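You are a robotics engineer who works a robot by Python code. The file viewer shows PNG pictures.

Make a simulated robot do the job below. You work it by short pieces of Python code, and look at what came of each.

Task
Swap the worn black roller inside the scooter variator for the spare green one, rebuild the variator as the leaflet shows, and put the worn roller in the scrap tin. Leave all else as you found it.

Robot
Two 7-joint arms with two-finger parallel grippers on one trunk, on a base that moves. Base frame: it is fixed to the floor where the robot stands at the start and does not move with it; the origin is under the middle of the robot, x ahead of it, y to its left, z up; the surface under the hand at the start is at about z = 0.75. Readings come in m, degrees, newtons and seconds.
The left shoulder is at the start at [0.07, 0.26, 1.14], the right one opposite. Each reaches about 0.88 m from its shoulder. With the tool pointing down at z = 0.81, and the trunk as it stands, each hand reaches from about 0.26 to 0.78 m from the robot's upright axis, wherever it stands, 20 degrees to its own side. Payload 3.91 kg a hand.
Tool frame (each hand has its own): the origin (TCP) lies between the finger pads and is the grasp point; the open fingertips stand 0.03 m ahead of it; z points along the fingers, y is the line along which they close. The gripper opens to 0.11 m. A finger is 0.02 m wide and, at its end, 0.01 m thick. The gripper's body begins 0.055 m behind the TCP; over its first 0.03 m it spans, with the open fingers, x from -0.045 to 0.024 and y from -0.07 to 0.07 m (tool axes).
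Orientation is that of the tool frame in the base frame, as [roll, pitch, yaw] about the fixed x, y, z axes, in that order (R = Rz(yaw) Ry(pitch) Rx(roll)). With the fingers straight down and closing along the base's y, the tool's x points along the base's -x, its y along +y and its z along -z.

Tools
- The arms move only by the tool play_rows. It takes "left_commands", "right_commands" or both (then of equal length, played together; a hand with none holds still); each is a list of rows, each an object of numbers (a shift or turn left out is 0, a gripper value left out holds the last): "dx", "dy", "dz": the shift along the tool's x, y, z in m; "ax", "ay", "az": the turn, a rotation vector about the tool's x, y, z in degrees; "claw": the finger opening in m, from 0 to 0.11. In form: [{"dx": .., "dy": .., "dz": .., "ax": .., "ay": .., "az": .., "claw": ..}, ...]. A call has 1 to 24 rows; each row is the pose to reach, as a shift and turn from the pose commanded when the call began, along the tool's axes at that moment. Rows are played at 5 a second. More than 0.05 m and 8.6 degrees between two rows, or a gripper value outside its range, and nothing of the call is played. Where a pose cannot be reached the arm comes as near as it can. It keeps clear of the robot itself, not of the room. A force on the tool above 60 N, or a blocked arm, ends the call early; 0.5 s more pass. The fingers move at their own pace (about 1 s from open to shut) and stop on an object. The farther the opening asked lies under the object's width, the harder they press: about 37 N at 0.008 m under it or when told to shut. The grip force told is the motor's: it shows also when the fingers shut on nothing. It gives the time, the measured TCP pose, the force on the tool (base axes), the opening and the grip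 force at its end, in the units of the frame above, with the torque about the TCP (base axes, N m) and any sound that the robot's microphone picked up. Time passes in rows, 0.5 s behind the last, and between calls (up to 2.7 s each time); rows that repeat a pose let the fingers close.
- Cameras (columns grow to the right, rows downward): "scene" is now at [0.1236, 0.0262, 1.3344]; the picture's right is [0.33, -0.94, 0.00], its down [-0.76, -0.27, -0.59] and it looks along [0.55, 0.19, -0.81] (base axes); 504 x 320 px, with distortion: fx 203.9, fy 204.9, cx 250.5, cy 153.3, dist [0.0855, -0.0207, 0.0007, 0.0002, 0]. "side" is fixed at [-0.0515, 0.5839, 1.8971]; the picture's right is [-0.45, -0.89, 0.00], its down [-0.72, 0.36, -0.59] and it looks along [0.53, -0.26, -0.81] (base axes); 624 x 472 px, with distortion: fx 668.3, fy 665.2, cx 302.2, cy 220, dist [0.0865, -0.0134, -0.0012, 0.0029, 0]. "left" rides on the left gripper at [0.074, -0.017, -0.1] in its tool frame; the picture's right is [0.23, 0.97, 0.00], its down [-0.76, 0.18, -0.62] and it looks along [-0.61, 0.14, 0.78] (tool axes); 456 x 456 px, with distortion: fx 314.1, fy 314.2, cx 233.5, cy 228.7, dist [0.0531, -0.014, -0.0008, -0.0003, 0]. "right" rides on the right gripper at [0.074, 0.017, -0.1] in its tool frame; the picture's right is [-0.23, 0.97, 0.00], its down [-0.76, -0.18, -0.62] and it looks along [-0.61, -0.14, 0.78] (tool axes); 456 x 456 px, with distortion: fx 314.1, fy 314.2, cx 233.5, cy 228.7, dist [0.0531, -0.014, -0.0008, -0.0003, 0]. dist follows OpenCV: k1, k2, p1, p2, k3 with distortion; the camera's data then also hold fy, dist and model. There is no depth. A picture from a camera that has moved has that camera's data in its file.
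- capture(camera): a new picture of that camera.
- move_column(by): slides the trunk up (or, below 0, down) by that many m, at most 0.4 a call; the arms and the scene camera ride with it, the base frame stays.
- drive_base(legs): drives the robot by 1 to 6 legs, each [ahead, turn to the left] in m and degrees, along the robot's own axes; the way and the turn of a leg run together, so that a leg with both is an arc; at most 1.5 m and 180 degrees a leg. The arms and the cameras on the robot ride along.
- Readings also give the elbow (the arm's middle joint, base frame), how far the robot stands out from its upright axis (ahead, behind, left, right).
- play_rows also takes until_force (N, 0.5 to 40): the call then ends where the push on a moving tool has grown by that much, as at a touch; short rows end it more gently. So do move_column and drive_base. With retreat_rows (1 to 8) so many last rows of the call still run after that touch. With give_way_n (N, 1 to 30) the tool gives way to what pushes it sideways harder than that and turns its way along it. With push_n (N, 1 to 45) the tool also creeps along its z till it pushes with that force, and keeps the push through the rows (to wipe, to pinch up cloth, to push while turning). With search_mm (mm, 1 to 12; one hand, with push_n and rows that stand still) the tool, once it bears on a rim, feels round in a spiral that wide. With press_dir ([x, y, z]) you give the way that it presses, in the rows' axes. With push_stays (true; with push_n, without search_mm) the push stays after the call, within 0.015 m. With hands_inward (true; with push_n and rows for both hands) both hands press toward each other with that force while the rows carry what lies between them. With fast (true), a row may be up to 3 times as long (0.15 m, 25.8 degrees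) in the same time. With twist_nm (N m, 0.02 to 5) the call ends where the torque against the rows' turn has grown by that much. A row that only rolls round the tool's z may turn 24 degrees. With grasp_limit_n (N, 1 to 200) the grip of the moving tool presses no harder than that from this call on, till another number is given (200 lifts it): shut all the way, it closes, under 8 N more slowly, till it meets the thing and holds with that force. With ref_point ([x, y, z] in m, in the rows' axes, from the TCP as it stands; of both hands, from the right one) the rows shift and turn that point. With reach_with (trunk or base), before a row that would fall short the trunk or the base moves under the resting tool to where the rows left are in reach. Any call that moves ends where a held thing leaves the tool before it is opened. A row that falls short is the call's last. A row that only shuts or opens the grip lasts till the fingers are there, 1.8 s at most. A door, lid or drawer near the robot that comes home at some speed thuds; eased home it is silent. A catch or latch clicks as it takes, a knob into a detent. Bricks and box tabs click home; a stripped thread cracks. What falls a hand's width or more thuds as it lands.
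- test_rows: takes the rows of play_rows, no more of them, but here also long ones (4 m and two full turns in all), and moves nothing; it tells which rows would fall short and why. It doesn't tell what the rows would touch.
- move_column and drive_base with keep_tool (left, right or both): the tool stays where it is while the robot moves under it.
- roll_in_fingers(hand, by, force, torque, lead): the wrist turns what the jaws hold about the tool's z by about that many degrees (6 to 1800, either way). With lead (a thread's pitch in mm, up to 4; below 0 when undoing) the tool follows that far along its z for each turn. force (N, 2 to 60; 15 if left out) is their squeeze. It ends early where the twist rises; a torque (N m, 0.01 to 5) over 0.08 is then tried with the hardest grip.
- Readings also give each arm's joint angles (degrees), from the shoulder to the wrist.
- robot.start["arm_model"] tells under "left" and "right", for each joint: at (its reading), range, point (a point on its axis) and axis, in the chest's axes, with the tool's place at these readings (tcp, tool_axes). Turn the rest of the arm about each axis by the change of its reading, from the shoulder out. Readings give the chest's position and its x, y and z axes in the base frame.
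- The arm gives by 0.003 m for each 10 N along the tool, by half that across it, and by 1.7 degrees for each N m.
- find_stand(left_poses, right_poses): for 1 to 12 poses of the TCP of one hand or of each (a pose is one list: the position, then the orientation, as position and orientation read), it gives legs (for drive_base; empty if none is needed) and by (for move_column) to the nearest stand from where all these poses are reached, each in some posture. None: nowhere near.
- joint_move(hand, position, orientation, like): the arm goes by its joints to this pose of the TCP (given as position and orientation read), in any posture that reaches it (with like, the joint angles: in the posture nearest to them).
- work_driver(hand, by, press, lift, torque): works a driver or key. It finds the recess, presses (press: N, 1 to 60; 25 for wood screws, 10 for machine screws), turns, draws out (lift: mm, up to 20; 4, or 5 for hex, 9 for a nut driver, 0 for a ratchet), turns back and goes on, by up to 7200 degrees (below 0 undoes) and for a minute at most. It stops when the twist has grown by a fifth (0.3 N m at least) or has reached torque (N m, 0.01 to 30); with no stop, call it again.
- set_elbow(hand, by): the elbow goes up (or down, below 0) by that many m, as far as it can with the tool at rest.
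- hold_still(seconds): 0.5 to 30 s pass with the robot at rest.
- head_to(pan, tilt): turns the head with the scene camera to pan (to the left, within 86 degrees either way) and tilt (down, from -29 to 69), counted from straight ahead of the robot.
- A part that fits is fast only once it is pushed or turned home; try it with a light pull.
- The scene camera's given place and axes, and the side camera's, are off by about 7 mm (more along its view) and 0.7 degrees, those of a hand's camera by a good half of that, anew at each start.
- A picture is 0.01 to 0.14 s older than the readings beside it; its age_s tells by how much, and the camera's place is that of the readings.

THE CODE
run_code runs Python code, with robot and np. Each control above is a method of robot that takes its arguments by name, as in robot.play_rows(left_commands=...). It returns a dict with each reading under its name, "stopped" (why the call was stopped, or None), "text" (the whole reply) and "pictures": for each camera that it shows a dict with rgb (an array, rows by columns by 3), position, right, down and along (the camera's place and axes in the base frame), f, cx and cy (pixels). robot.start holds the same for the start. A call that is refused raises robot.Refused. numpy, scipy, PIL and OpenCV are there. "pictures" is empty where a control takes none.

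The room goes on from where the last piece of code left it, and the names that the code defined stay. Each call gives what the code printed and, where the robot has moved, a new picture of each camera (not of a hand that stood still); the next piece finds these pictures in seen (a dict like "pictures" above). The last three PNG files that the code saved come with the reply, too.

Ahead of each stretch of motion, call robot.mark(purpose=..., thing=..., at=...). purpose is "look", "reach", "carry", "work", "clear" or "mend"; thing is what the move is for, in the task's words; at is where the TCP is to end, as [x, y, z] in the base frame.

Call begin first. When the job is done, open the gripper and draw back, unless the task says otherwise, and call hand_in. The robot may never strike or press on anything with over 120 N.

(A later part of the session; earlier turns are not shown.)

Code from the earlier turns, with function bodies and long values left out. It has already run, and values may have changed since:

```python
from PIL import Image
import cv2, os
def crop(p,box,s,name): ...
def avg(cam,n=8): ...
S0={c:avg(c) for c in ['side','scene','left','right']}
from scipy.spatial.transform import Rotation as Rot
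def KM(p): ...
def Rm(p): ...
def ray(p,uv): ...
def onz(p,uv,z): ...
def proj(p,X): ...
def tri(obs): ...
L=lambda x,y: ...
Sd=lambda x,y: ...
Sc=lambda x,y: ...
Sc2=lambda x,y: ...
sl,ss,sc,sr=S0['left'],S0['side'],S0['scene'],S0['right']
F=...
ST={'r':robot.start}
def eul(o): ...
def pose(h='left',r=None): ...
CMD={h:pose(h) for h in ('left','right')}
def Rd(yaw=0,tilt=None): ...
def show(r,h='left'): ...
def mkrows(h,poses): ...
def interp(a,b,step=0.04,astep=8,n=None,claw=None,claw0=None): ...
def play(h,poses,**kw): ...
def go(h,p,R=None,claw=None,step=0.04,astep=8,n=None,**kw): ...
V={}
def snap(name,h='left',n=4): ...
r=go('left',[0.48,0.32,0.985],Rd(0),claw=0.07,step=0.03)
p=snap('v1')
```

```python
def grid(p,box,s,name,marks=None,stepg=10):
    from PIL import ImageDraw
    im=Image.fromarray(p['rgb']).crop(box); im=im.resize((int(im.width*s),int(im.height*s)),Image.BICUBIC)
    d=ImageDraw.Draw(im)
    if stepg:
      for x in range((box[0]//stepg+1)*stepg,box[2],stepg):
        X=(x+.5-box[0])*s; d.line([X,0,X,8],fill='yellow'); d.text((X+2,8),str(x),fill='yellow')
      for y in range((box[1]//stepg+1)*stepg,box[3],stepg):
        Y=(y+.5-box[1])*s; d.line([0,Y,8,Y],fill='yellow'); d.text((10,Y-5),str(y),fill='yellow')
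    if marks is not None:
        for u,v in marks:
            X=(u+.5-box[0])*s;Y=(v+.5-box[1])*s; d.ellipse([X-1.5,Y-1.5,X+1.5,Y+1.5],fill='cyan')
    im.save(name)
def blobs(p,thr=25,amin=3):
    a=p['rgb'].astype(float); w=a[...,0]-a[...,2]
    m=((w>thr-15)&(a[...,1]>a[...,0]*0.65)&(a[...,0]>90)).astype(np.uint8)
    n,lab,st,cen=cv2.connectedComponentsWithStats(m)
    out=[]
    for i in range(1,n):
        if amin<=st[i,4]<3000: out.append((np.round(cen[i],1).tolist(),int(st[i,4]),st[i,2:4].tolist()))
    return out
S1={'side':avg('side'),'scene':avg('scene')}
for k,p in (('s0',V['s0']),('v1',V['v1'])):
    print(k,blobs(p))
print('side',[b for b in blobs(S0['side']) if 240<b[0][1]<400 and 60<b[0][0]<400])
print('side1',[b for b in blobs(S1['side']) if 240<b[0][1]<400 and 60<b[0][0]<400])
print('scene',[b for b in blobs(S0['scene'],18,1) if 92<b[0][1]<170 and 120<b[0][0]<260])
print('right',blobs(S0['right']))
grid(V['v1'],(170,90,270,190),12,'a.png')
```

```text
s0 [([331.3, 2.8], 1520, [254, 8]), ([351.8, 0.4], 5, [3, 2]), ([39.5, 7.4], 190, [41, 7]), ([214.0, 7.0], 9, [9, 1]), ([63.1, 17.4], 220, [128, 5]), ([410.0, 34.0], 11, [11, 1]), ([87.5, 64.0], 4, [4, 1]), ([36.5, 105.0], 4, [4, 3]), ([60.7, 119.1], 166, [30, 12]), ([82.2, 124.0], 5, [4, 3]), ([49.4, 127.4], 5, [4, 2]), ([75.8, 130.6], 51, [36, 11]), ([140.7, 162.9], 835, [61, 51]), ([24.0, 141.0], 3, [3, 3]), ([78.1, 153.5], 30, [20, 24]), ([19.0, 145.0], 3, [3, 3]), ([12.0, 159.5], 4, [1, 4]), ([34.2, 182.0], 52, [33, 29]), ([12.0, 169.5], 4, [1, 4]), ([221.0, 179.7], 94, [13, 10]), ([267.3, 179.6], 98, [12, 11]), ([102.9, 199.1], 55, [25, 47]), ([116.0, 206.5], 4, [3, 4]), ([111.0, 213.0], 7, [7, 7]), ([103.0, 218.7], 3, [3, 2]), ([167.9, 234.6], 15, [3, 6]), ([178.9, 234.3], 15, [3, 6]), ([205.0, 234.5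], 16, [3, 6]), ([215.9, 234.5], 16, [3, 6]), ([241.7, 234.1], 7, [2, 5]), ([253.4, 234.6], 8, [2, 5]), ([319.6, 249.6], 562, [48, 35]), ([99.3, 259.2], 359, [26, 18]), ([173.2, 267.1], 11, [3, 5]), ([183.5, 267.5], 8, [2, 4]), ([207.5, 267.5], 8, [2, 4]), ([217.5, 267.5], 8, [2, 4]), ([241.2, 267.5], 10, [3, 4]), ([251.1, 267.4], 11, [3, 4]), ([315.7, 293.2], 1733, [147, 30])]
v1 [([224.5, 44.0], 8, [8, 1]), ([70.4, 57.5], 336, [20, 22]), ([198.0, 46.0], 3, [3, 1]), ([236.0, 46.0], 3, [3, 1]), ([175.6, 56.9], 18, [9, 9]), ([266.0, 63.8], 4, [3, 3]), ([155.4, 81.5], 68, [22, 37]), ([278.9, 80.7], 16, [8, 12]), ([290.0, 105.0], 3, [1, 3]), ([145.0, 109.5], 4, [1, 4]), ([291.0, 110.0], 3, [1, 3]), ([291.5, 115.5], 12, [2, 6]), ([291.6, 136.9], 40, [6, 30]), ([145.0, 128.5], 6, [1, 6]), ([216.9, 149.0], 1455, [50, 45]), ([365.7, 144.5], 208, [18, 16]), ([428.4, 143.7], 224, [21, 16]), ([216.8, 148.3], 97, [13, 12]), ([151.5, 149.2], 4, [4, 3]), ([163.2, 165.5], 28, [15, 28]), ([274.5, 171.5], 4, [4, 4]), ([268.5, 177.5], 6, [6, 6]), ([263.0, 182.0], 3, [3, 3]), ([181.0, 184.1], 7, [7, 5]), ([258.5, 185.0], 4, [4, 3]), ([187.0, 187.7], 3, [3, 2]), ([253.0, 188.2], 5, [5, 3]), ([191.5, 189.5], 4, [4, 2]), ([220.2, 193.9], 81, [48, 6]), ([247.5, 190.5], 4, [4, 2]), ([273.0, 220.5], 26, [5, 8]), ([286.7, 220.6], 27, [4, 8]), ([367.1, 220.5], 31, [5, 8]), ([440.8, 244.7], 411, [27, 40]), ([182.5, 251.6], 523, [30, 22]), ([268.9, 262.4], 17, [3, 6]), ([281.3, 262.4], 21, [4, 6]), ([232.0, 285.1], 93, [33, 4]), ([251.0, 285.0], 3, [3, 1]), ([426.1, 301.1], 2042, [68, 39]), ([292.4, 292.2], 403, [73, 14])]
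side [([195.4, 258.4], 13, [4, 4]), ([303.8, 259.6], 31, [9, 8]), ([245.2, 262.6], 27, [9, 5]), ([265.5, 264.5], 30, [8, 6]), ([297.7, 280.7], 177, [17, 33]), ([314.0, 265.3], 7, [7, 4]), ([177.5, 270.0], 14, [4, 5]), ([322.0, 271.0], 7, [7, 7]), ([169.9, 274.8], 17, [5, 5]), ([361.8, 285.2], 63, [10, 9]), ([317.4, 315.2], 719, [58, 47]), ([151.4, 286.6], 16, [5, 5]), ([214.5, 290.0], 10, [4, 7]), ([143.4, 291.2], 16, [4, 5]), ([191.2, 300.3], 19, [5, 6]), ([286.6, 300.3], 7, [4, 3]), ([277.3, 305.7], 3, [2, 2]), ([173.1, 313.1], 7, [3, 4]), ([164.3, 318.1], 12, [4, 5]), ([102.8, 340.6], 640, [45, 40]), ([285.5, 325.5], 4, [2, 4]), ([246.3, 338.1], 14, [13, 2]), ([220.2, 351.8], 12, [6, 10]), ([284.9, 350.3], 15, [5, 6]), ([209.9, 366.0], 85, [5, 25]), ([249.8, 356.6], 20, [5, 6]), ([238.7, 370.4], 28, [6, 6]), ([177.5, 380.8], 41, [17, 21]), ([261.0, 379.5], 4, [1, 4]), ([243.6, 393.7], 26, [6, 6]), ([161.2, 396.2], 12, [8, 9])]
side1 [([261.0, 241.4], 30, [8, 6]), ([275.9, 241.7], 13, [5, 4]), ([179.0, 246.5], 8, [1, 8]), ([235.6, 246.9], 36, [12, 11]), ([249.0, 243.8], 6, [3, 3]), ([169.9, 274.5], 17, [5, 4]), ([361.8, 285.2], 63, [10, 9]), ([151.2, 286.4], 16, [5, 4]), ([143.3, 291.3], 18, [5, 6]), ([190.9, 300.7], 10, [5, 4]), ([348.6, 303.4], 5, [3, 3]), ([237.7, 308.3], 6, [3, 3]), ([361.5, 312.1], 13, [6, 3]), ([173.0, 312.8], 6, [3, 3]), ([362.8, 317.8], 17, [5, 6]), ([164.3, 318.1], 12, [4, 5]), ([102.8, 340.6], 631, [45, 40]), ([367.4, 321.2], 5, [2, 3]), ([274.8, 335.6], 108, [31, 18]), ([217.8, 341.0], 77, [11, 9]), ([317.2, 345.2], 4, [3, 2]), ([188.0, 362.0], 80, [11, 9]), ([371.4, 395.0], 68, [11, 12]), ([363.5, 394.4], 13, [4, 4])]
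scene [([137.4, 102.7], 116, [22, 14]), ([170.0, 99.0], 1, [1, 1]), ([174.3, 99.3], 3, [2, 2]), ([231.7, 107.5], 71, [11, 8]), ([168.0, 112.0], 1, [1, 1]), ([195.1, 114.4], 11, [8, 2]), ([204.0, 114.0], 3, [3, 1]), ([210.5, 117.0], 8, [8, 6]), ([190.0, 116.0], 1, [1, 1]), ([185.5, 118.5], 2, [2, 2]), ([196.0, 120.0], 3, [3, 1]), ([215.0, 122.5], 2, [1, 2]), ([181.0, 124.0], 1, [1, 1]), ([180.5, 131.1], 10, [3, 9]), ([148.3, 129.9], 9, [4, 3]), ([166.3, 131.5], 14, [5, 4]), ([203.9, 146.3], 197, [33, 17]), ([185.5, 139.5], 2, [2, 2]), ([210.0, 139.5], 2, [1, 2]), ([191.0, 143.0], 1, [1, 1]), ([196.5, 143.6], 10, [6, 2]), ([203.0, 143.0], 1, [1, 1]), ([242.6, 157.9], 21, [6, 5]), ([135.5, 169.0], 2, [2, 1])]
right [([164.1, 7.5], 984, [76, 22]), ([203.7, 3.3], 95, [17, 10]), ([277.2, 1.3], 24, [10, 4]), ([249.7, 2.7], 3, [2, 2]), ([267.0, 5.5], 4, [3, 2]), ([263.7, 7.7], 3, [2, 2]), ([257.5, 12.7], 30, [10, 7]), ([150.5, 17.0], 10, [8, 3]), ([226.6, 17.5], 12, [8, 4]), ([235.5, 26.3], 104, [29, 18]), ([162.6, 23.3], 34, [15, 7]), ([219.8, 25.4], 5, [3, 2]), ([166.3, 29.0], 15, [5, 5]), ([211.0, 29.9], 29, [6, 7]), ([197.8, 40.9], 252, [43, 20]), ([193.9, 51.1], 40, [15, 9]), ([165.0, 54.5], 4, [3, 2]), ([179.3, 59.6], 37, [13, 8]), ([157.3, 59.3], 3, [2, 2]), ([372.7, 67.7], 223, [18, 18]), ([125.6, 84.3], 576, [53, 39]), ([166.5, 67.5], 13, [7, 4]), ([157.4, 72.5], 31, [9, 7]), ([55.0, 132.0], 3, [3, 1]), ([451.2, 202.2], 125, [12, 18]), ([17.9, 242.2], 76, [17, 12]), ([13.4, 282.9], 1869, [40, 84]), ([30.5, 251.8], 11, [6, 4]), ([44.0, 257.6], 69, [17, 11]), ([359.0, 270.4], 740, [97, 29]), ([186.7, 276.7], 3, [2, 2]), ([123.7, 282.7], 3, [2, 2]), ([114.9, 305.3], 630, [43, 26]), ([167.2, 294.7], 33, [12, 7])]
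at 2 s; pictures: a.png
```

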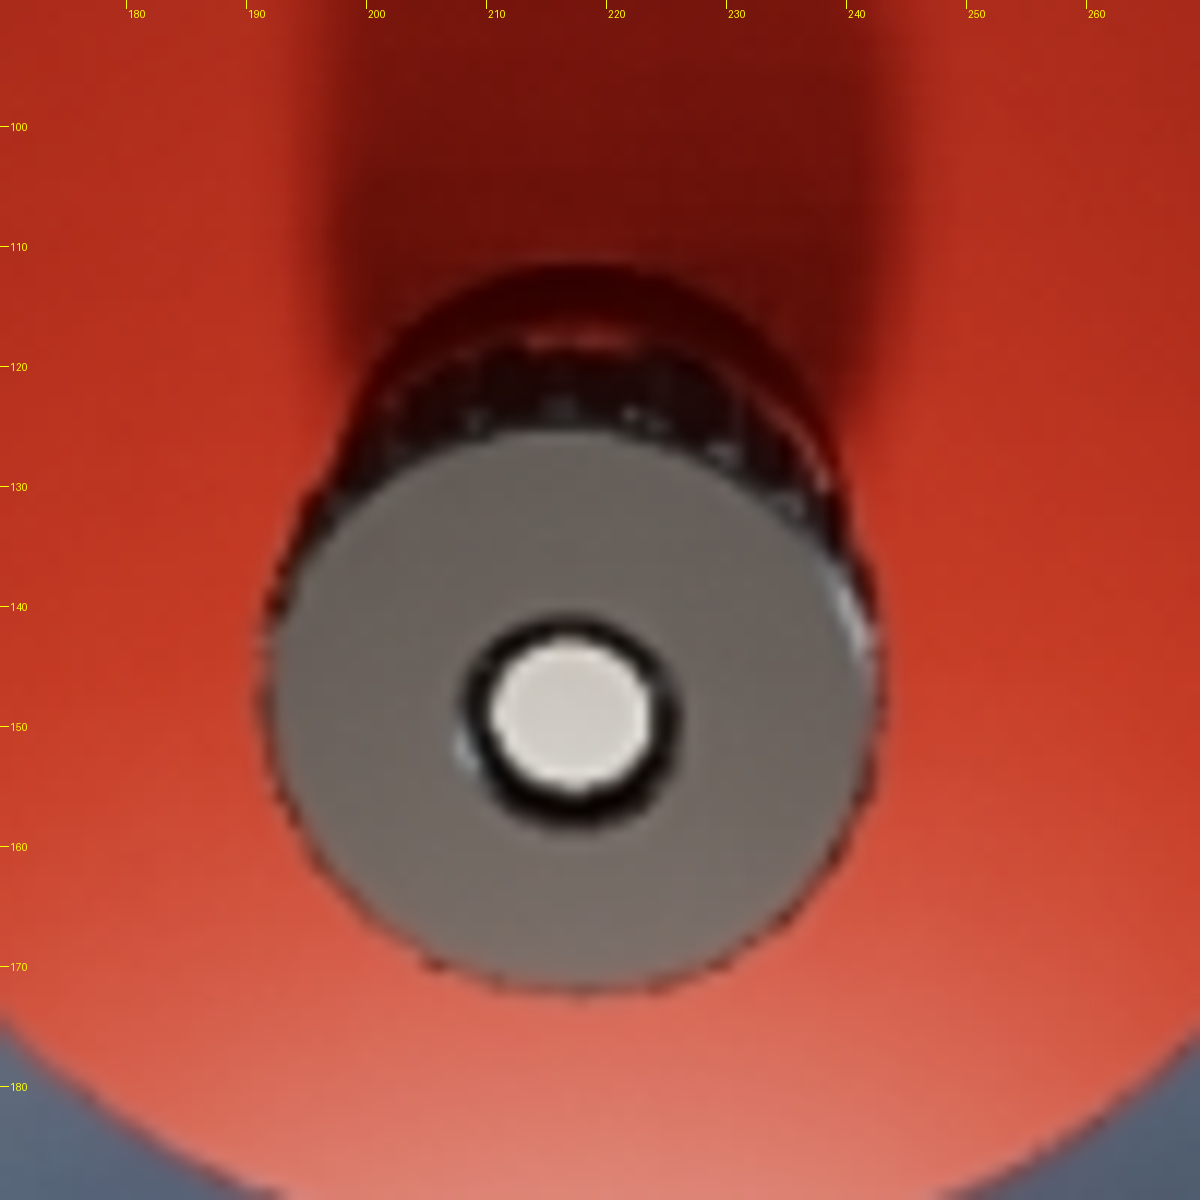

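```python
from scipy.optimize import least_squares
V['side']=S0['side'];V['scene']=S0['scene'];V['right']=S0['right']
camof=lambda v: v if v in('side','scene','right') else ('right' if v.startswith('R') else 'left')
OBS={
's0':{'pegM':(221.1,179.8),'pegL':(267.4,179.7),'disc':(99.2,259.2),'ring':(319.4,249.4),'a1':(167.9,234.6),'a2':(178.9,234.3),'a3':(205,234.5),'a4':(215.9,234.5),'b1':(173.2,267.2),'b2':(183.5,267.5),'b3':(207.5,267.5),'b4':(217.5,267.5),'b5':(241.2,267.5),'b6':(251.1,267.4),'pNR':L(85,126),'pNL':L(613,135),'pFL':L(667,495)},
'v1':{'pegR':(70.2,57.7),'pegM':(365.9,144.5),'pegL':(428.6,143.8),'disc':(182.5,251.6),'a1':(273,220.5),'a2':(286.7,220.6),'b1':(268.9,262.4),'b2':(281.3,262.4),'pNR':(129.5,12.3),'pNL':(312.3,13.0),'pFL':(294,150.7),'nut':(217,149.3)},
'side':{'pegR':(361.8,285.2),'pegM':(217.8,341),'pegL':(188,362),'ring':(103,340.9),'b6':(143.4,291.2),'b5':(151.3,286.5),'b4':(169.9,274.7),'b3':(177.5,270),'a4':(191.2,300.3),'pNR':Sd(1262,378),'nut':Sd(1038,222)},
'scene':{'pegR':(242.6,157.9),'pegM':(166.3,131.7),'pegL':(148.3,130),'disc':(231.7,107.6),'ring':(137.6,102.7),'nut':Sc2(437,287),'pNR':Sc2(812,903),'pNL':Sc2(175,843),'b6':Sc(365,116),'b5':Sc(389,118),'b4':Sc(451,124),'b3':Sc(476,126),'b2':Sc(538,132),'b1':Sc(564,134)},
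'right':{'pegR':(372.7,67.7)}}
CORR={c:np.zeros(6) for c in('left','side','scene','right')}
def cor(p,c,x=None):
    x=CORR[c] if x is None else x
    q=dict(p); M=Rm(p); q['position']=np.array(p['position'])+M@x[:3]
    M2=M@Rot.from_rotvec(x[3:]).as_matrix(); q['right'],q['down'],q['along']=M2.T; return q
PT={}
def BA(verbose=True):
    names=sorted({k for o in OBS.values() for k in o if sum(k in oo for oo in OBS.values())>1})
    cams=list(CORR)
    X0=[tri([(V[v],o[k]) for v,o in OBS.items() if k in o])[0] for k in names]
    def f(x,full=False):
        res=[];X=x[24:].reshape(-1,3);det={}
        for i,c in enumerate(cams):
            s=(.007,.012) if c in('side','scene') else (.004,.007)
            res+=list(x[6*i:6*i+3]/(s[0]/1.4))+list(x[6*i+3:6*i+6]/(s[1]/1.4))
        for v,o in OBS.items():
            c=camof(v);i=cams.index(c);q=cor(V[v],c,x[6*i:6*i+6])
            ks=[k for k in o if k in names]
            e=proj(q,X[[names.index(k) for k in ks]])-np.array([o[k] for k in ks])
            det[v]=dict(zip(ks,np.round(e,1).tolist())); res+=list(e.ravel()/0.5)
        return det if full else np.array(res)
    s=least_squares(f,np.r_[np.zeros(24),np.ravel(X0)],loss='soft_l1',x_scale=.001)
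    for i,c in enumerate(cams): CORR[c]=s.x[6*i:6*i+6]
    cov=np.linalg.inv(s.jac.T@s.jac); sd=np.sqrt(np.diag(cov))
    for j,k in enumerate(names): PT[k]=s.x[24+3*j:27+3*j]
    if verbose:
        for i,c in enumerate(cams): print(c,CORR[c],sd[6*i:6*i+6])
        for j,k in enumerate(names): print(k,PT[k],sd[24+3*j:27+3*j])
        for v,d in f(s.x,True).items(): print(v,d)
BA()
```

```text
left [ 0.0002  0.0001 -0.0016  0.0016 -0.0016  0.0097] [0.0022 0.0023 0.0031 0.0038 0.0029 0.0032]
side [ 0.0006 -0.0012  0.002   0.0023  0.0038  0.0038] [0.0044 0.0044 0.0039 0.0038 0.0037 0.0042]
scene [ 0.002  -0.0052  0.0125 -0.0009  0.01    0.0036] [0.004  0.0041 0.0055 0.0055 0.0058 0.0046]
right [ 0.0001 -0.0018 -0.0008  0.0023  0.0005 -0.0007] [0.0024 0.0028 0.0029 0.0052 0.0046 0.0049]
a1 [0.631  0.4087 0.7616] [0.0033 0.0028 0.0041]
a2 [0.6274 0.4261 0.7611] [0.0033 0.0029 0.004 ]
a4 [0.615  0.4847 0.7609] [0.0048 0.0028 0.0062]
b1 [0.7042 0.425  0.7619] [0.0037 0.0029 0.0042]
b2 [0.701  0.4427 0.7615] [0.0037 0.0029 0.0042]
b3 [0.6909 0.484  0.7628] [0.004  0.0029 0.0046]
b4 [0.6875 0.5013 0.7624] [0.004  0.0029 0.0046]
b5 [0.6782 0.5426 0.7627] [0.0039 0.003  0.0046]
b6 [0.6755 0.5598 0.7615] [0.0039 0.003  0.0046]
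disc [0.7069 0.3012 0.7657] [0.0038 0.0027 0.0044]
nut [0.4878 0.313  0.9009] [0.0028 0.0024 0.0039]
pFL [0.5293 0.3991 0.773 ] [0.0029 0.0027 0.0037]
pNL [0.4145 0.3736 0.7705] [0.0027 0.0027 0.0033]
pNR [0.4474 0.2278 0.769 ] [0.0026 0.0025 0.0038]
pegL [0.4951 0.5361 0.7676] [0.0029 0.0028 0.0033]
pegM [0.5091 0.4726 0.7679] [0.0028 0.0028 0.0034]
pegR [0.4942 0.1753 0.764 ] [0.0027 0.0024 0.0043]
ring [0.6053 0.6593 0.7662] [0.0038 0.0032 0.0046]
s0 {'pegM': [0.0, -0.4], 'pegL': [0.1, -0.3], 'disc': [0.0, -0.1], 'ring': [0.2, 0.2], 'a1': [-0.0, -0.1], 'a2': [0.0, 0.1], 'a4': [-0.1, 0.0], 'b1': [0.0, 0.1], 'b2': [0.0, -0.2], 'b3': [-0.0, -0.1], 'b4': [-0.1, -0.1], 'b5': [0.1, -0.0], 'b6': [-0.0, 0.0], 'pNR': [-0.2, -0.1], 'pNL': [0.1, -0.0], 'pFL': [0.1, 0.3]}
v1 {'pegR': [-0.1, 0.0], 'pegM': [0.0, 0.1], 'pegL': [0.0, 0.1], 'disc': [-0.1, 0.2], 'a1': [0.0, 0.1], 'a2': [-0.0, -0.1], 'b1': [-0.1, -0.0], 'b2': [-0.0, 0.1], 'pNR': [0.1, 0.2], 'pNL': [-0.1, -0.0], 'pFL': [-0.0, -0.2], 'nut': [0.0, -0.1]}
side {'pegR': [-0.1, 0.1], 'pegM': [-0.1, -0.2], 'pegL': [0.0, -0.2], 'ring': [0.1, 0.1], 'b6': [-0.0, 0.1], 'b5': [0.1, -0.1], 'b4': [-0.1, -0.0], 'b3': [-0.0, -0.1], 'a4': [-0.0, 0.1], 'pNR': [0.2, 0.3], 'nut': [-0.0, -0.1]}
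scene {'pegR': [0.1, 0.0], 'pegM': [0.0, -0.0], 'pegL': [0.1, 0.0], 'disc': [-0.2, 0.2], 'ring': [0.3, 0.2], 'nut': [0.2, -0.2], 'pNR': [-0.1, -0.0], 'pNL': [-0.1, -0.3], 'b6': [0.0, -0.1], 'b5': [0.1, -0.0], 'b4': [-0.1, -0.1], 'b3': [-0.1, -0.0], 'b2': [-0.1, 0.0], 'b1': [-0.2, 0.1]}
right {'pegR': [0.0, -0.1]}
at 2 s; pictures: none, as the robot has not moved
```

```python
def rel(h,target,R=None,**kw):
    # move so that the measured pose lands on target (keeps the command offset)
    pm,Rmeas=pose(h); pc,Rc=CMD[h]
    return go(h,np.array(target)+(pc-pm),R,**kw)
robot.mark(purpose='reach',thing='variator nut',at=[0.488,0.313,0.945])
r=rel('left',[0.488,0.313,0.945],Rd(-90),claw=0.06)
p=snap('v2'); crop(p,(0,0,456,330),3,'a.png'); print(blobs(p))
```

```text
t 4.9 stop None | left [0.4901, 0.3138, 0.9441] [-179.9, -0.1, 89.8] F [-0.2, -0.8, -0.2] T [0.01, -0.03, -0.01] gap 0.0597 grip 0.1 J [-51.4, 144.8, 40.7, 113.6, -55.9, 19.0, 70.2]
[([118.7, 76.3], 2201, [103, 179]), ([448.8, 2.0], 67, [14, 5]), ([0.6, 6.4], 5, [3, 3]), ([7.2, 9.2], 4, [3, 2]), ([11.2, 11.0], 5, [4, 3]), ([262.2, 48.5], 126, [34, 22]), ([94.5, 47.5], 4, [4, 2]), ([65.7, 48.7], 3, [2, 2]), ([87.1, 70.7], 322, [38, 54]), ([205.0, 49.7], 9, [9, 3]), ([216.0, 48.0], 5, [5, 1]), ([246.5, 51.9], 51, [48, 14]), ([192.5, 53.5], 4, [4, 2]), ([231.4, 54.6], 12, [7, 2]), ([274.0, 64.0], 3, [3, 3]), ([169.0, 68.0], 3, [3, 3]), ([293.2, 84.5], 6, [5, 6]), ([297.0, 90.5], 4, [3, 4]), ([107.5, 107.5], 4, [2, 4]), ([109.7, 116.0], 3, [2, 3]), ([312.0, 129.5], 4, [1, 4]), ([443.6, 162.6], 826, [28, 39]), ([312.0, 147.0], 3, [1, 3]), ([223.8, 175.3], 100, [14, 11]), ([168.0, 175.0], 3, [3, 1]), ([93.3, 185.2], 25, [14, 12]), ([116.7, 182.7], 6, [4, 4]), ([168.7, 182.0], 3, [2, 3]), ([297.0, 187.0], 3, [3, 3]),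 ([167.2, 190.5], 4, [2, 4]), ([288.5, 196.5], 14, [14, 14]), ([78.5, 193.8], 4, [4, 2]), ([168.5, 201.5], 6, [6, 6]), ([277.5, 206.0], 6, [6, 5]), ([269.5, 211.0], 8, [8, 5]), ([257.5, 216.5], 4, [4, 2]), ([249.0, 219.0], 3, [3, 1]), ([253.0, 218.0], 3, [3, 1]), ([207.5, 224.9], 140, [18, 11]), ([239.5, 221.0], 4, [4, 1]), ([245.0, 220.0], 3, [3, 1]), ([225.5, 222.0], 14, [14, 1]), ([155.7, 260.4], 541, [23, 46]), ([445.6, 304.4], 789, [29, 52])]
at 5 s; pictures: scene, left, side, a.png
```

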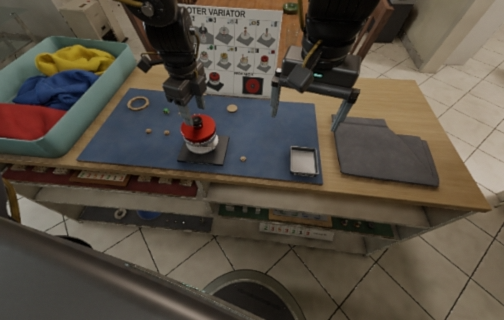

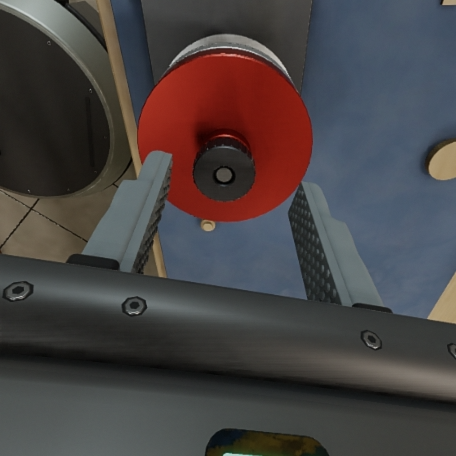

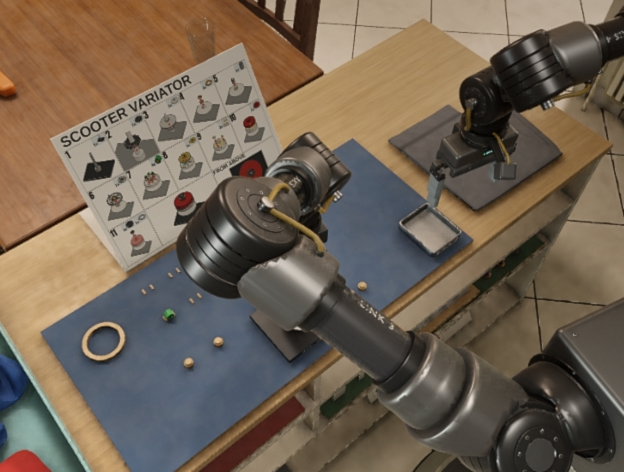

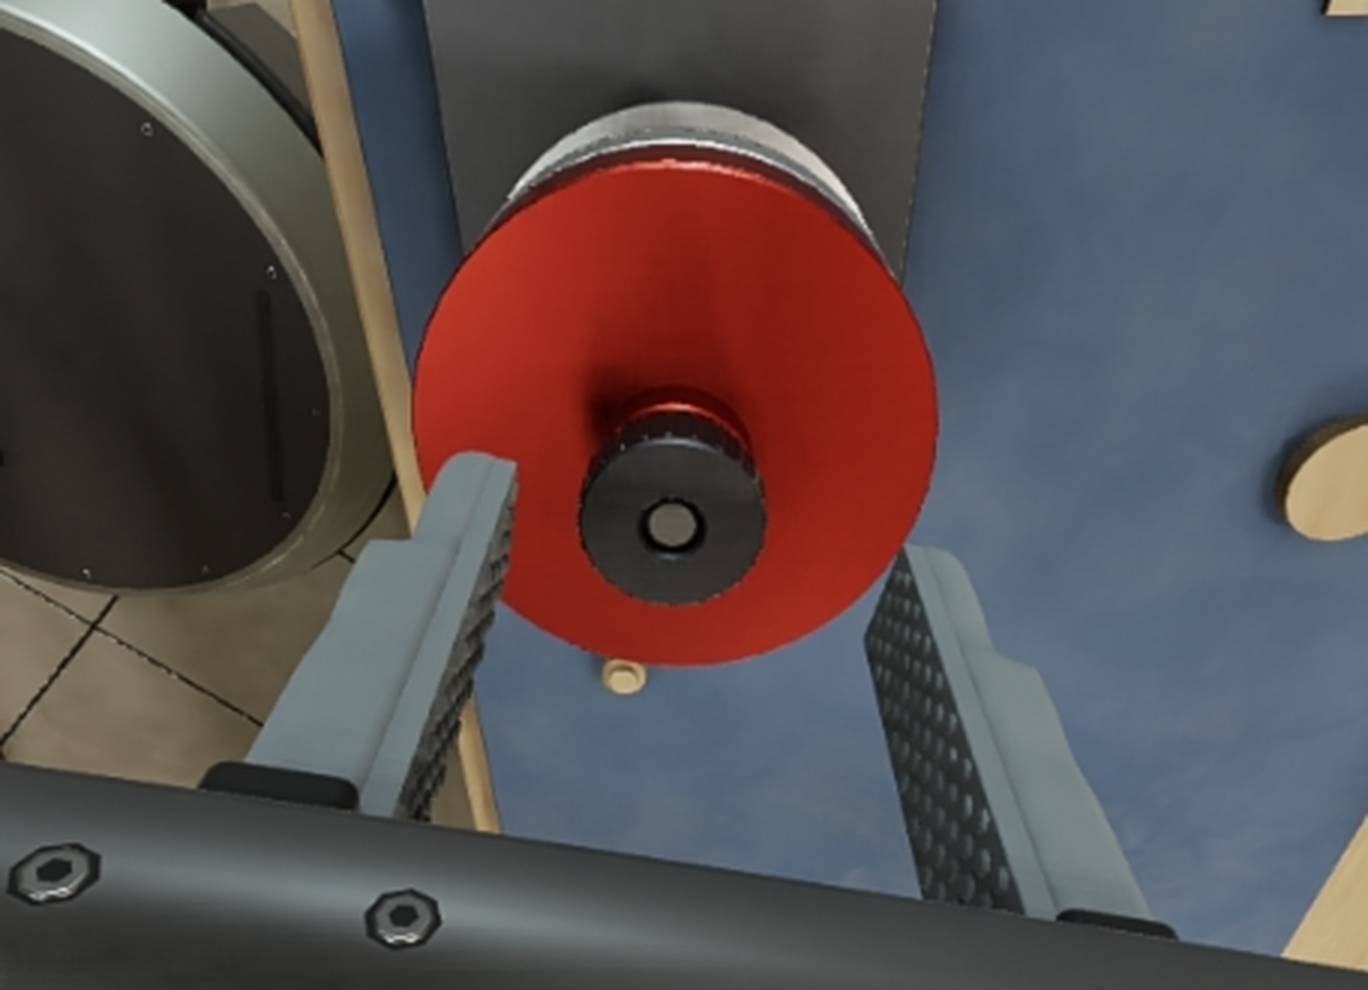

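```python
grid(V['v2'],(180,115,270,240),10,'a.png')
OBS['v2']={'pegR':(207.5,225.3),'nut':(223.7,175.0)}
BA()
def circ(c,r,z,n=72):
    t=np.linspace(0,2*np.pi,n,endpoint=False); return np.c_[c[0]+r*np.cos(t),c[1]+r*np.sin(t),np.full(n,z)]
def C(v): return cor(V[v],camof(v))
```

```text
left [-0.0002 -0.0007 -0.0042  0.006  -0.0037  0.0059] [0.0006 0.0021 0.0031 0.0033 0.0024 0.0024]
side [ 0.0004 -0.0006  0.0016  0.002   0.0061 -0.0008] [0.0042 0.0042 0.0039 0.0036 0.0035 0.0034]
scene [ 0.0018 -0.0054  0.0116 -0.0034  0.0109  0.0006] [0.0037 0.0041 0.0052 0.0057 0.0052 0.0041]
right [-0.0002 -0.0035 -0.0011  0.0036  0.0002 -0.0012] [0.0023 0.0031 0.003  0.0061 0.0045 0.0051]
a1 [0.6273 0.4065 0.7623] [0.0021 0.001  0.0047]
a2 [0.6236 0.4238 0.7618] [0.002  0.001  0.0046]
a4 [0.6114 0.4824 0.7611] [0.0039 0.001  0.0068]
b1 [0.7003 0.4228 0.7625] [0.0025 0.0011 0.0048]
b2 [0.697  0.4405 0.762 ] [0.0024 0.0012 0.0048]
b3 [0.687  0.4819 0.7631] [0.0028 0.0011 0.0053]
b4 [0.6837 0.4991 0.7626] [0.0028 0.0011 0.0053]
b5 [0.6743 0.5404 0.7627] [0.0027 0.0013 0.0053]
b6 [0.6716 0.5576 0.7614] [0.0027 0.0013 0.0053]
disc [0.7028 0.2993 0.7671] [0.0026 0.0009 0.0049]
nut [0.4851 0.3114 0.9018] [0.0003 0.0003 0.0035]
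pFL [0.5258 0.3967 0.7741] [0.0013 0.0008 0.0043]
pNL [0.4112 0.3711 0.7721] [0.0009 0.0006 0.0039]
pNR [0.4442 0.2256 0.7715] [0.0009 0.0008 0.0041]
pegL [0.4915 0.5335 0.7681] [0.0011 0.0009 0.004 ]
pegM [0.5055 0.4701 0.7687] [0.0011 0.0008 0.004 ]
pegR [0.4907 0.1737 0.7678] [0.0006 0.0012 0.0041]
ring [0.6013 0.6568 0.7659] [0.0024 0.0016 0.0053]
s0 {'pegM': [-0.0, -0.4], 'pegL': [0.0, -0.3], 'disc': [0.0, -0.2], 'ring': [0.1, 0.2], 'a1': [-0.0, -0.2], 'a2': [0.0, 0.0], 'a4': [-0.1, 0.0], 'b1': [0.0, 0.0], 'b2': [-0.0, -0.2], 'b3': [-0.0, -0.0], 'b4': [-0.1, -0.0], 'b5': [0.1, -0.0], 'b6': [-0.0, 0.0], 'pNR': [-0.2, -0.0], 'pNL': [0.1, 0.0], 'pFL': [0.1, 0.2]}
v1 {'pegR': [-0.2, 0.1], 'pegM': [0.0, 0.1], 'pegL': [0.0, 0.2], 'disc': [-0.1, 0.2], 'a1': [0.0, 0.1], 'a2': [-0.0, -0.0], 'b1': [-0.0, 0.0], 'b2': [-0.0, 0.2], 'pNR': [0.1, 0.1], 'pNL': [-0.1, -0.0], 'pFL': [-0.0, -0.2], 'nut': [0.1, -0.2]}
side {'pegR': [-0.1, -0.0], 'pegM': [-0.1, -0.2], 'pegL': [0.0, -0.1], 'ring': [0.1, 0.1], 'b6': [-0.0, 0.1], 'b5': [0.1, -0.1], 'b4': [-0.1, 0.0], 'b3': [-0.0, -0.0], 'a4': [-0.0, 0.1], 'pNR': [0.3, 0.2], 'nut': [-0.2, -0.0]}
scene {'pegR': [0.0, -0.1], 'pegM': [0.0, 0.0], 'pegL': [0.0, 0.1], 'disc': [-0.1, 0.2], 'ring': [0.2, 0.2], 'nut': [0.3, -0.2], 'pNR': [-0.0, -0.0], 'pNL': [-0.2, -0.2], 'b6': [0.0, -0.0], 'b5': [0.1, -0.0], 'b4': [-0.0, -0.1], 'b3': [-0.0, -0.0], 'b2': [-0.0, 0.0], 'b1': [-0.1, 0.1]}
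right {'pegR': [-0.0, -0.1]}
v2 {'pegR': [-0.1, -0.2], 'nut': [0.0, 0.1]}
at 5 s; pictures: a.png
```

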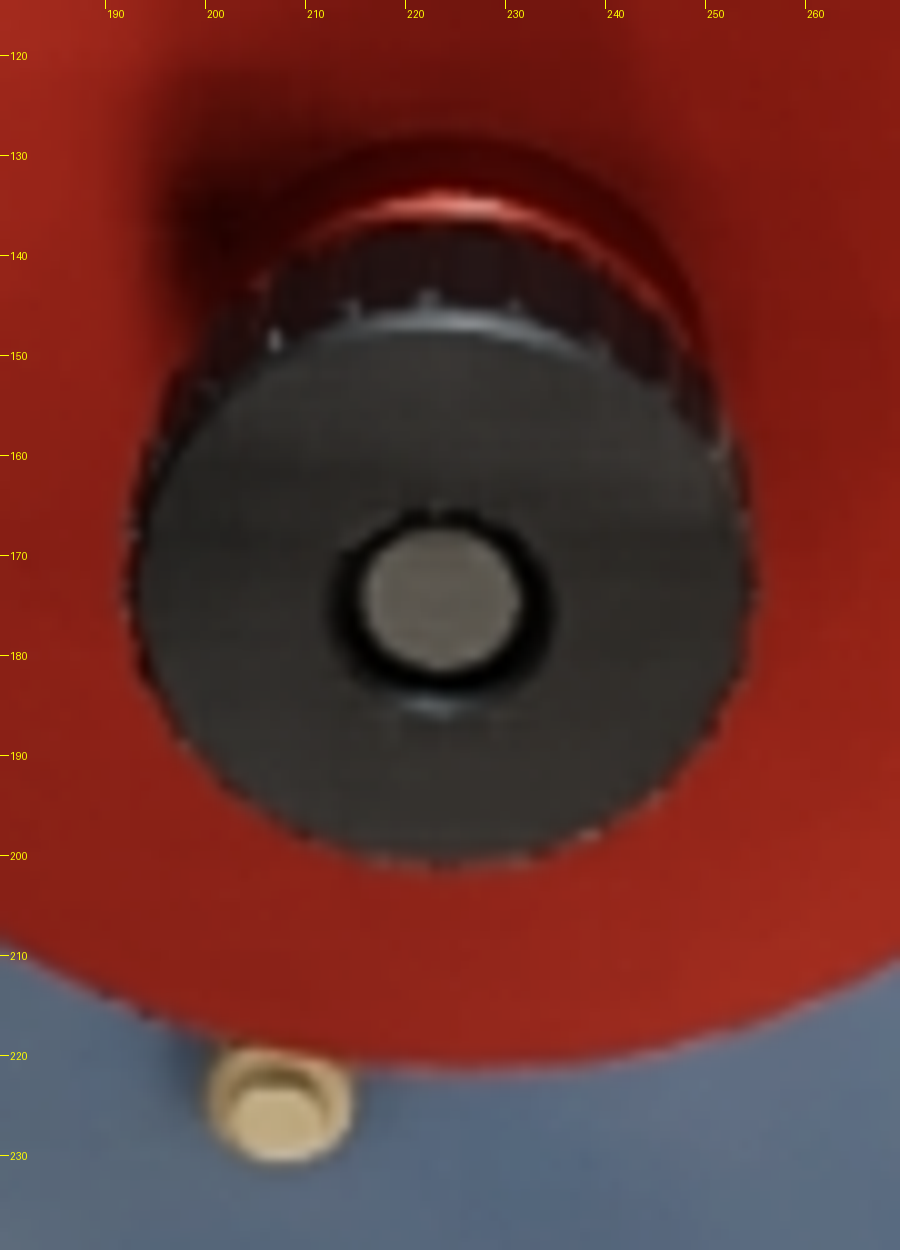

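```python
def tile(items,name,cols=3):
    ims=[]
    for p,box,s in items:
        grid(p,box,s,'tmp.jpg',stepg=5); ims.append(Image.open('tmp.jpg').copy())
    w=max(i.width for i in ims);h=max(i.height for i in ims)
    T=Image.new('RGB',(w*cols,h*((len(ims)+cols-1)//cols)))
    for k,i in enumerate(ims): T.paste(i,((k%cols)*w,(k//cols)*h))
    T.save(name)
tile([(V['s0'],(90,128,130,168),12),(V['v1'],(132,138,172,178),12),(V['v2'],(142,140,182,180),12),(V['s0'],(330,185,370,225),12),(V['v1'],(292,178,332,218),12),(V['v2'],(282,176,322,216),12)],'a.png')
```

```text
at 5 s; pictures: a.png
```

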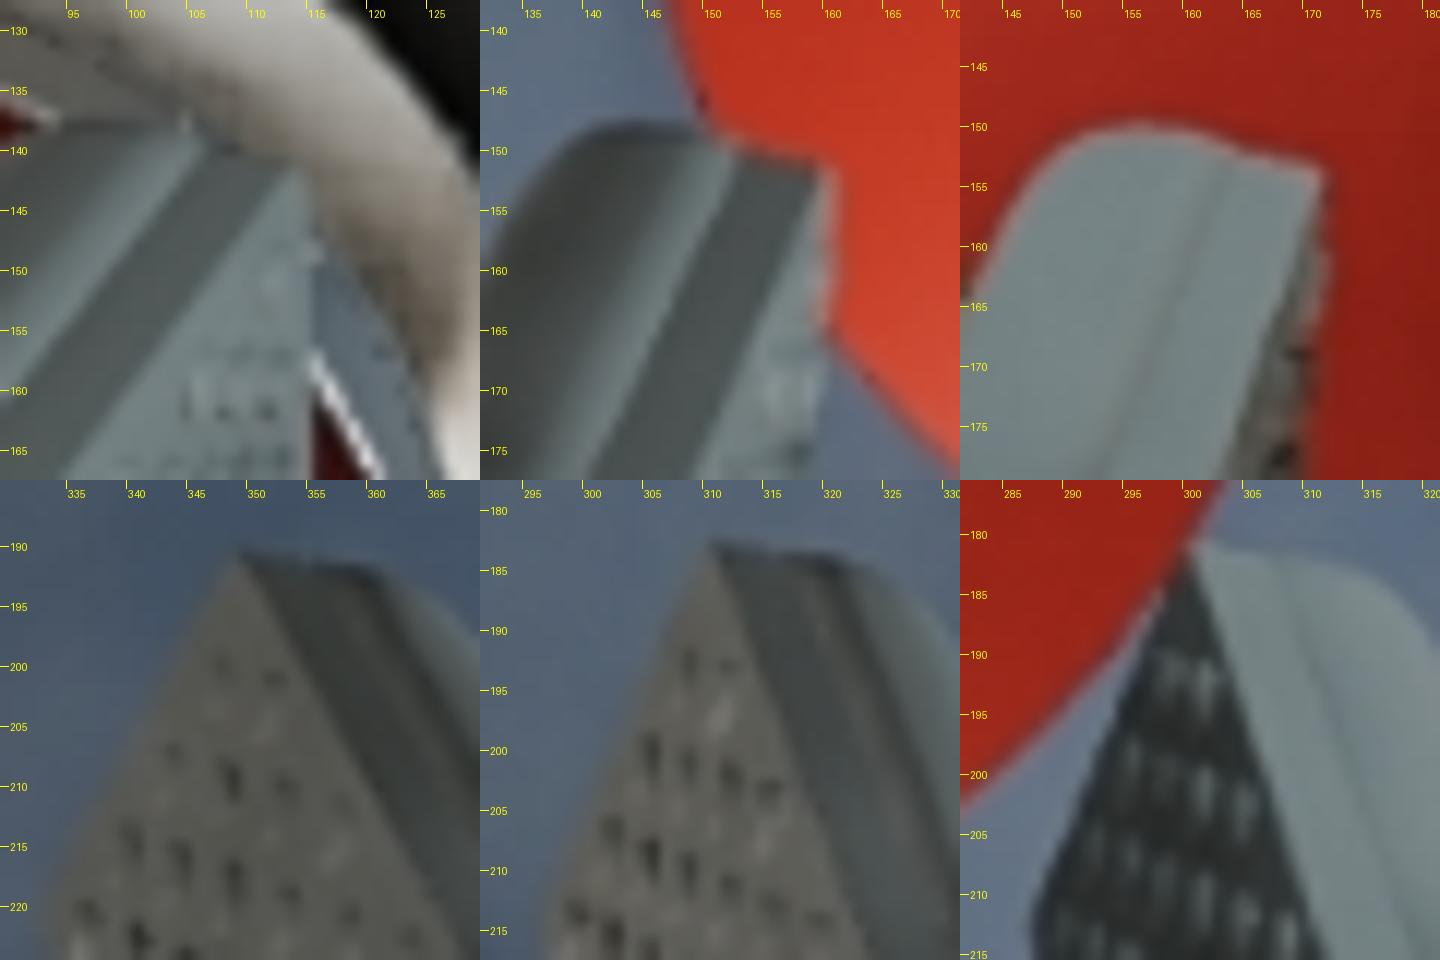

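```python
FT={'s0':[(114.5,141.5),(349,190)],'v1':[(160.5,151),(310.3,182.3)],'v2':[(171.6,153.2),(300.8,180.4)]}
def tool2w(v,X): return V[v]['tp']+V[v]['tR'].apply(X)
V['s0']['gap']=0.11
def ff(x):
    res=[]
    for v,(a,b) in FT.items():
        g=V[v]['gap']/2+x[3]
        e=proj(C(v),tool2w(v,[[x[0],x[1]-g,x[2]],[x[0],x[1]+g,x[2]]]))-np.array([a,b]); res+=list(e.ravel())
    return res
s=least_squares(ff,[.01,0,.03,0],x_scale=.001); print(s.x,np.round(s.fun,2))
for v in FT: 
    print(v,V[v]['tR'].inv().apply(V[v]['position']-V[v]['tp']),V[v]['tR'].inv().apply(V[v]['along']),V[v]['tR'].inv().apply(C(v)['position']-V[v]['tp']))
```

```text
[ 0.0084 -0.      0.033   0.0017] [-0.26 -0.56 -0.49 -0.61  0.2   1.18  0.76  0.95 -0.04 -0.06 -0.17 -0.94]
s0 [ 0.073  -0.0165 -0.1001] [-0.6081  0.1418  0.7811] [ 0.0761 -0.0174 -0.1029]
v1 [ 0.073  -0.0168 -0.0994] [-0.6066  0.1411  0.7824] [ 0.0761 -0.0177 -0.1022]
v2 [ 0.0732 -0.0167 -0.1006] [-0.6084  0.1415  0.7809] [ 0.0763 -0.0177 -0.1034]
at 5 s; pictures: none, as the robot has not moved
```

```python
def mount():
    ps=[];Rs=[]
    for v,p in V.items():
        if camof(v)=='left':
            ps.append(p['tR'].inv().apply(p['position']-p['tp'])); Rs.append(p['tR'].inv()*Rot.from_matrix(Rm(p)))
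    return np.mean(ps,0),Rot.concatenate(Rs).mean()
def toolcam(c=True):
    mp,mR=mount(); q=dict(V['v1']); q['position']=mp; q['right'],q['down'],q['along']=mR.as_matrix().T
    return cor(q,'left') if c else q
for c in (True,False):
  tc=toolcam(c)
  def ff(x):
    res=[]
    for v,(a,b) in FT.items():
        g={'s0':.11,'v1':.07,'v2':.06}[v]/2+x[3]
        e=proj(tc,[[x[0],x[1]-g,x[2]],[x[0],x[1]+g,x[2]]])-np.array([a,b]); res+=list(e.ravel())
    return res
  s=least_squares(ff,[.01,0,.03,0],x_scale=.001); print(tc['position'],s.x,np.round(s.fun,2))
  s=least_squares(lambda x:ff(np.r_[x,0]),[.01,0,.03],x_scale=.001); print(tc['position'],s.x,np.round(s.fun,2))
# circles on the variator
ax=PT['nut'][:2]
def radial(v,uv,c=None):
    c=ax if c is None else c
    o,d=ray(C(v),uv); return o,d
for v,pts in (('v2',[(223,145.5),(224.5,201),(192.5,173),(255,173)]),('v1',[(217,125.3),(217.5,172.3),(191.3,147),(243,147)])):
    print(v,[np.linalg.norm(onz(C(v),q,PT['nut'][2])[:2]-ax).round(4) for q in pts])
def zfor(v,uv,r):
    zs=np.arange(.76,.92,.0001); o,d=ray(C(v),uv); X=o+np.outer((zs-o[2])/d[2],d); rr=np.linalg.norm(X[:,:2]-ax,axis=1)
    near=(X[:,:2]-ax)@(o[:2]-ax)>0
    i=np.argmin(np.abs(rr-r)+~near); return zs[i].round(4)
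print('nut bottom',zfor('v2',(224,136.5),.016),zfor('v1',(217,118.5),.016),'hub bottom',zfor('v2',(225,128),.016),zfor('v1',(217,111.5),.016))
def redfit(v,pts):
    def f(x): return [np.linalg.norm(onz(C(v),q,x[1])[:2]-ax)-x[0] for q in pts]
    s=least_squares(f,[.05,.87],x_scale=.001); return s.x,s.fun
print(redfit('v2',[(137.5,136),(312.3,138),(226,221.7),(224,54)]),redfit('v1',[(145.3,118),(291.8,122),(219,195.3),(219,50)]))
```

```text
[ 0.0761 -0.0176 -0.1028] [ 0.0092 -0.0002  0.0314  0.0011] [ 0.   -0.01  0.   -0.21 -0.07  0.24  0.21 -0.18 -0.05  0.38 -0.08 -0.25]
[ 0.0761 -0.0176 -0.1028] [ 0.0109 -0.0007  0.0279] [-0.73 -0.17  0.59 -0.1   0.4   0.34 -0.21 -0.27  0.71  0.54 -0.76 -0.39]
[ 0.0731 -0.0167 -0.1   ] [0.0054 0.0013 0.0338 0.0012] [ 0.08 -0.74 -0.25  0.49  0.05 -0.18  0.14  0.31  0.07  0.03 -0.1   0.19]
[ 0.0731 -0.0167 -0.1   ] [0.0072 0.0008 0.0303] [-0.67 -0.9   0.35  0.61  0.54 -0.08 -0.28  0.22  0.85  0.2  -0.79  0.05]
v2 [np.float64(0.0161), np.float64(0.016), np.float64(0.0162), np.float64(0.0163)]
v1 [np.float64(0.0149), np.float64(0.0161), np.float64(0.0161), np.float64(0.0163)]
nut bottom 0.8904 0.8933 hub bottom 0.8786 0.8803
(array([0.0503, 0.8751]), array([-0.0004,  0.0002,  0.0001,  0.0001])) (array([0.0497, 0.8765]), array([-0.0003,  0.0003,  0.    , -0.    ]))
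at 5 s; pictures: none, as the robot has not moved
```

```python
AX=np.array([0.4851,0.3114])
robot.mark(purpose='reach',thing='variator nut',at=[*AX,0.9215])
r=go('left',[*AX,0.9215],Rd(-90),claw=0.044,n=3)
p=snap('v3'); 
tc=toolcam()
grid(p,(150,110,320,260),7,'a.png',marks=np.r_[proj(C('v3'),circ(AX,.016,.9018)),proj(C('v3'),[[*AX,.9018]])])
print(CMD['left'][0])
```

```text
t 5.9 stop None | left [0.4865, 0.3109, 0.92] [-180.0, -0.2, 90.0] F [0.6, 0.4, -0.4] T [0.0, -0.03, -0.02] gap 0.044 grip 0.1 J [-54.0, 144.8, 40.2, 114.4, -54.3, 15.8, 71.4]
[0.4851 0.3114 0.9215]
at 6 s; pictures: scene, left, side, a.png
```

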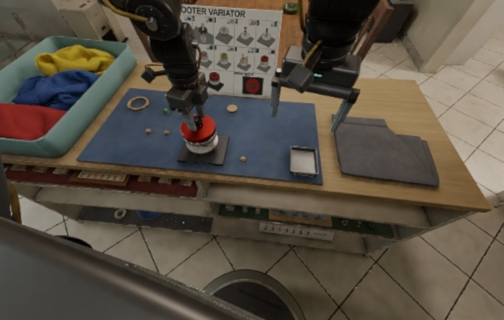

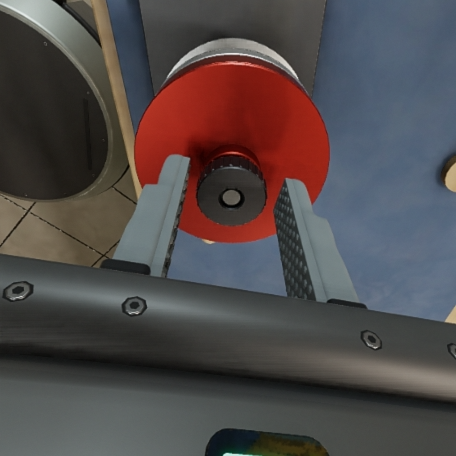

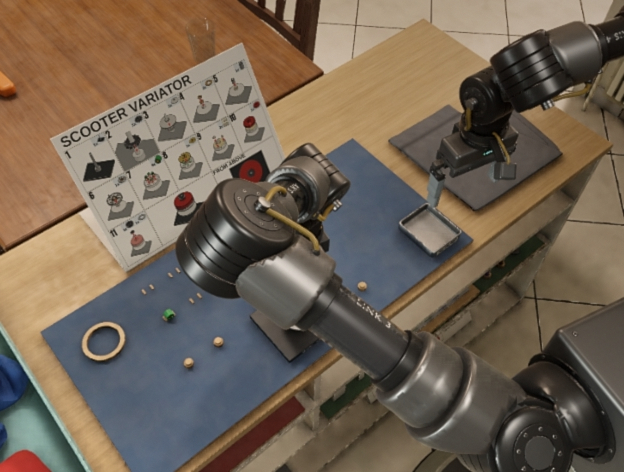

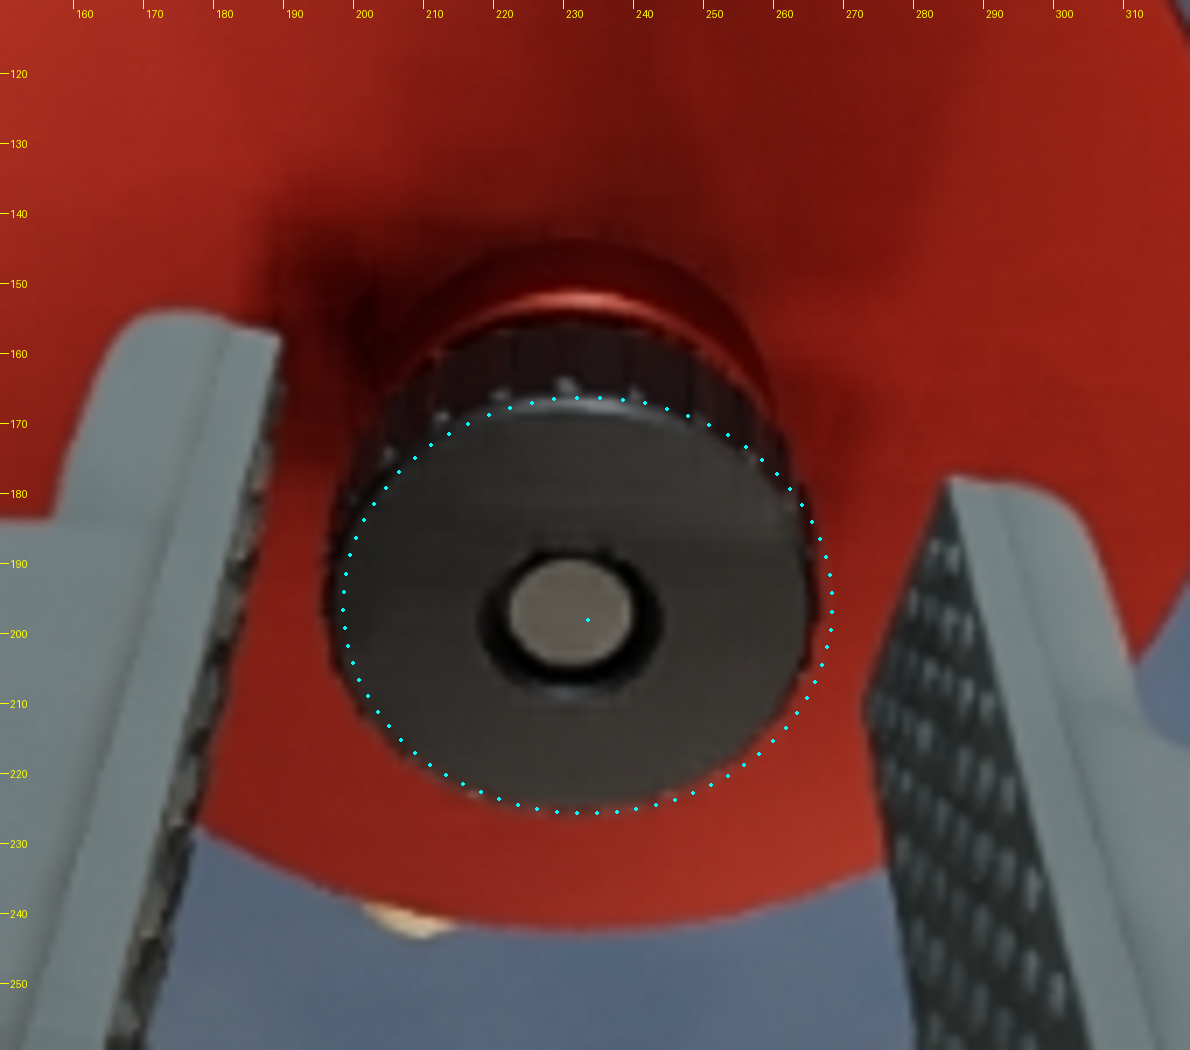

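```python
def tcirc(pts,r=None,z=None,x0=(0,0,.02,.016)):
    # fit a level circle, in the tool frame, to pixel points
    def f(x):
        zz=x[2] if z is None else z; rr=x[3] if r is None else r
        return [np.linalg.norm(onz(tc,q,zz)[:2]-x[:2])-rr for q in pts]+[1e-6*x[2],1e-6*x[3]]
    s=least_squares(f,x0,x_scale=.001); return s.x,s.fun[:-2]
print(onz(tc,(231,198),0.0195), onz(tc,(231,198),0.0182))
print(tcirc([(231,165.8),(231.5,224.7),(196,196),(266.3,196)],z=.0195))
print(proj(tc,[[0,0,.02],[0,0,.03],[0,0,0]]))
```

```text
[-0.0007 -0.0016  0.0195] [ 0.0002 -0.0018  0.0182]
(array([-0.0003, -0.0016, -0.    ,  0.016 ]), array([-0.0001, -0.0001,  0.0001,  0.0001]))
[[234.7199 196.8743]
 [234.6546 185.7551]
 [234.8737 223.1081]]
at 6 s; pictures: none, as the robot has not moved
```

```python
def nudge(h,d_tool=(0,0,0),d_world=(0,0,0),claw=None,n=1,**kw):
    p,R=CMD[h]; return go(h,p+R.apply(d_tool)+np.array(d_world),R,claw=claw,n=n,**kw)
robot.mark(purpose='work',thing='variator nut',at=[*AX,0.924])
r=nudge('left',(-0.0002,-0.0015,-0.0008),claw=0.039)
r=robot.roll_in_fingers(hand='left',by=-720,force=25,torque=1.2,lead=-1.5); ST['r']=r
print(r['text']); CMD['left']=pose('left')
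p=snap('v4'); grid(p,(150,110,320,260),7,'a.png')
```

```text
t 6.8 stop None | left [0.4847, 0.3112, 0.9212] [-180.0, -0.2, 90.0] F [-0.3, -0.7, -0.4] T [0.0, 0.01, 0.0] gap 0.039 grip 0.1 J [-53.9, 144.7, 40.2, 114.8, -54.3, 15.7, 71.6]
t: 66.1
left_position: [0.4853, 0.3122, 0.9256]
left_orientation: [179.7, -0.1, 89.4]
left_wrist_force: [0.0, 0.1, -1.3]
left_mean force: [-0.35, -0.06, 0.0]
left_torque: [0.03, -0.01, -0.04]
left_finger_gap: 0.0473
left_grip_force: 0.1
left_joint angles: [-52.7, 145.2, 38.9, 115.0, -53.2, 16.0, 71.2]
left_elbow: [0.3423, 0.4613, 1.3143]
right_position: [0.4565, 0.0253, 1.0536]
right_orientation: [180.0, -0.1, 180.0]
right_wrist_force: [-0.2, 0.0, -0.1]
right_mean force: [-0.14, -0.34, 0.14]
right_torque: [-0.01, 0.01, 0.0]
right_finger_gap: 0.1099
right_grip_force: 0.1
right_joint angles: [123.1, -3.0, -100.1, 93.4, -75.9, 32.3, -172.6]
right_elbow: [0.39, -0.2092, 1.3408]
trunk travel left (down, up): [-0.649, 0.291]
robot x, y, heading: [-0.0034, -0.0011, -0.0]
stands out: [0.542, 0.284, 0.541, 0.323]
chest position: [0.0003, 0.0001, 1.14]
chest axes: [[1.0, 0.0, -0.0002], [0.0, 1.0, -0.0002], [0.0002, 0.0002, 1.0]]
head pan, tilt: [19.4, 54.1]
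fingers rolled: -720.0
strokes: 5
at 66 s; pictures: scene, left, side, a.png
```

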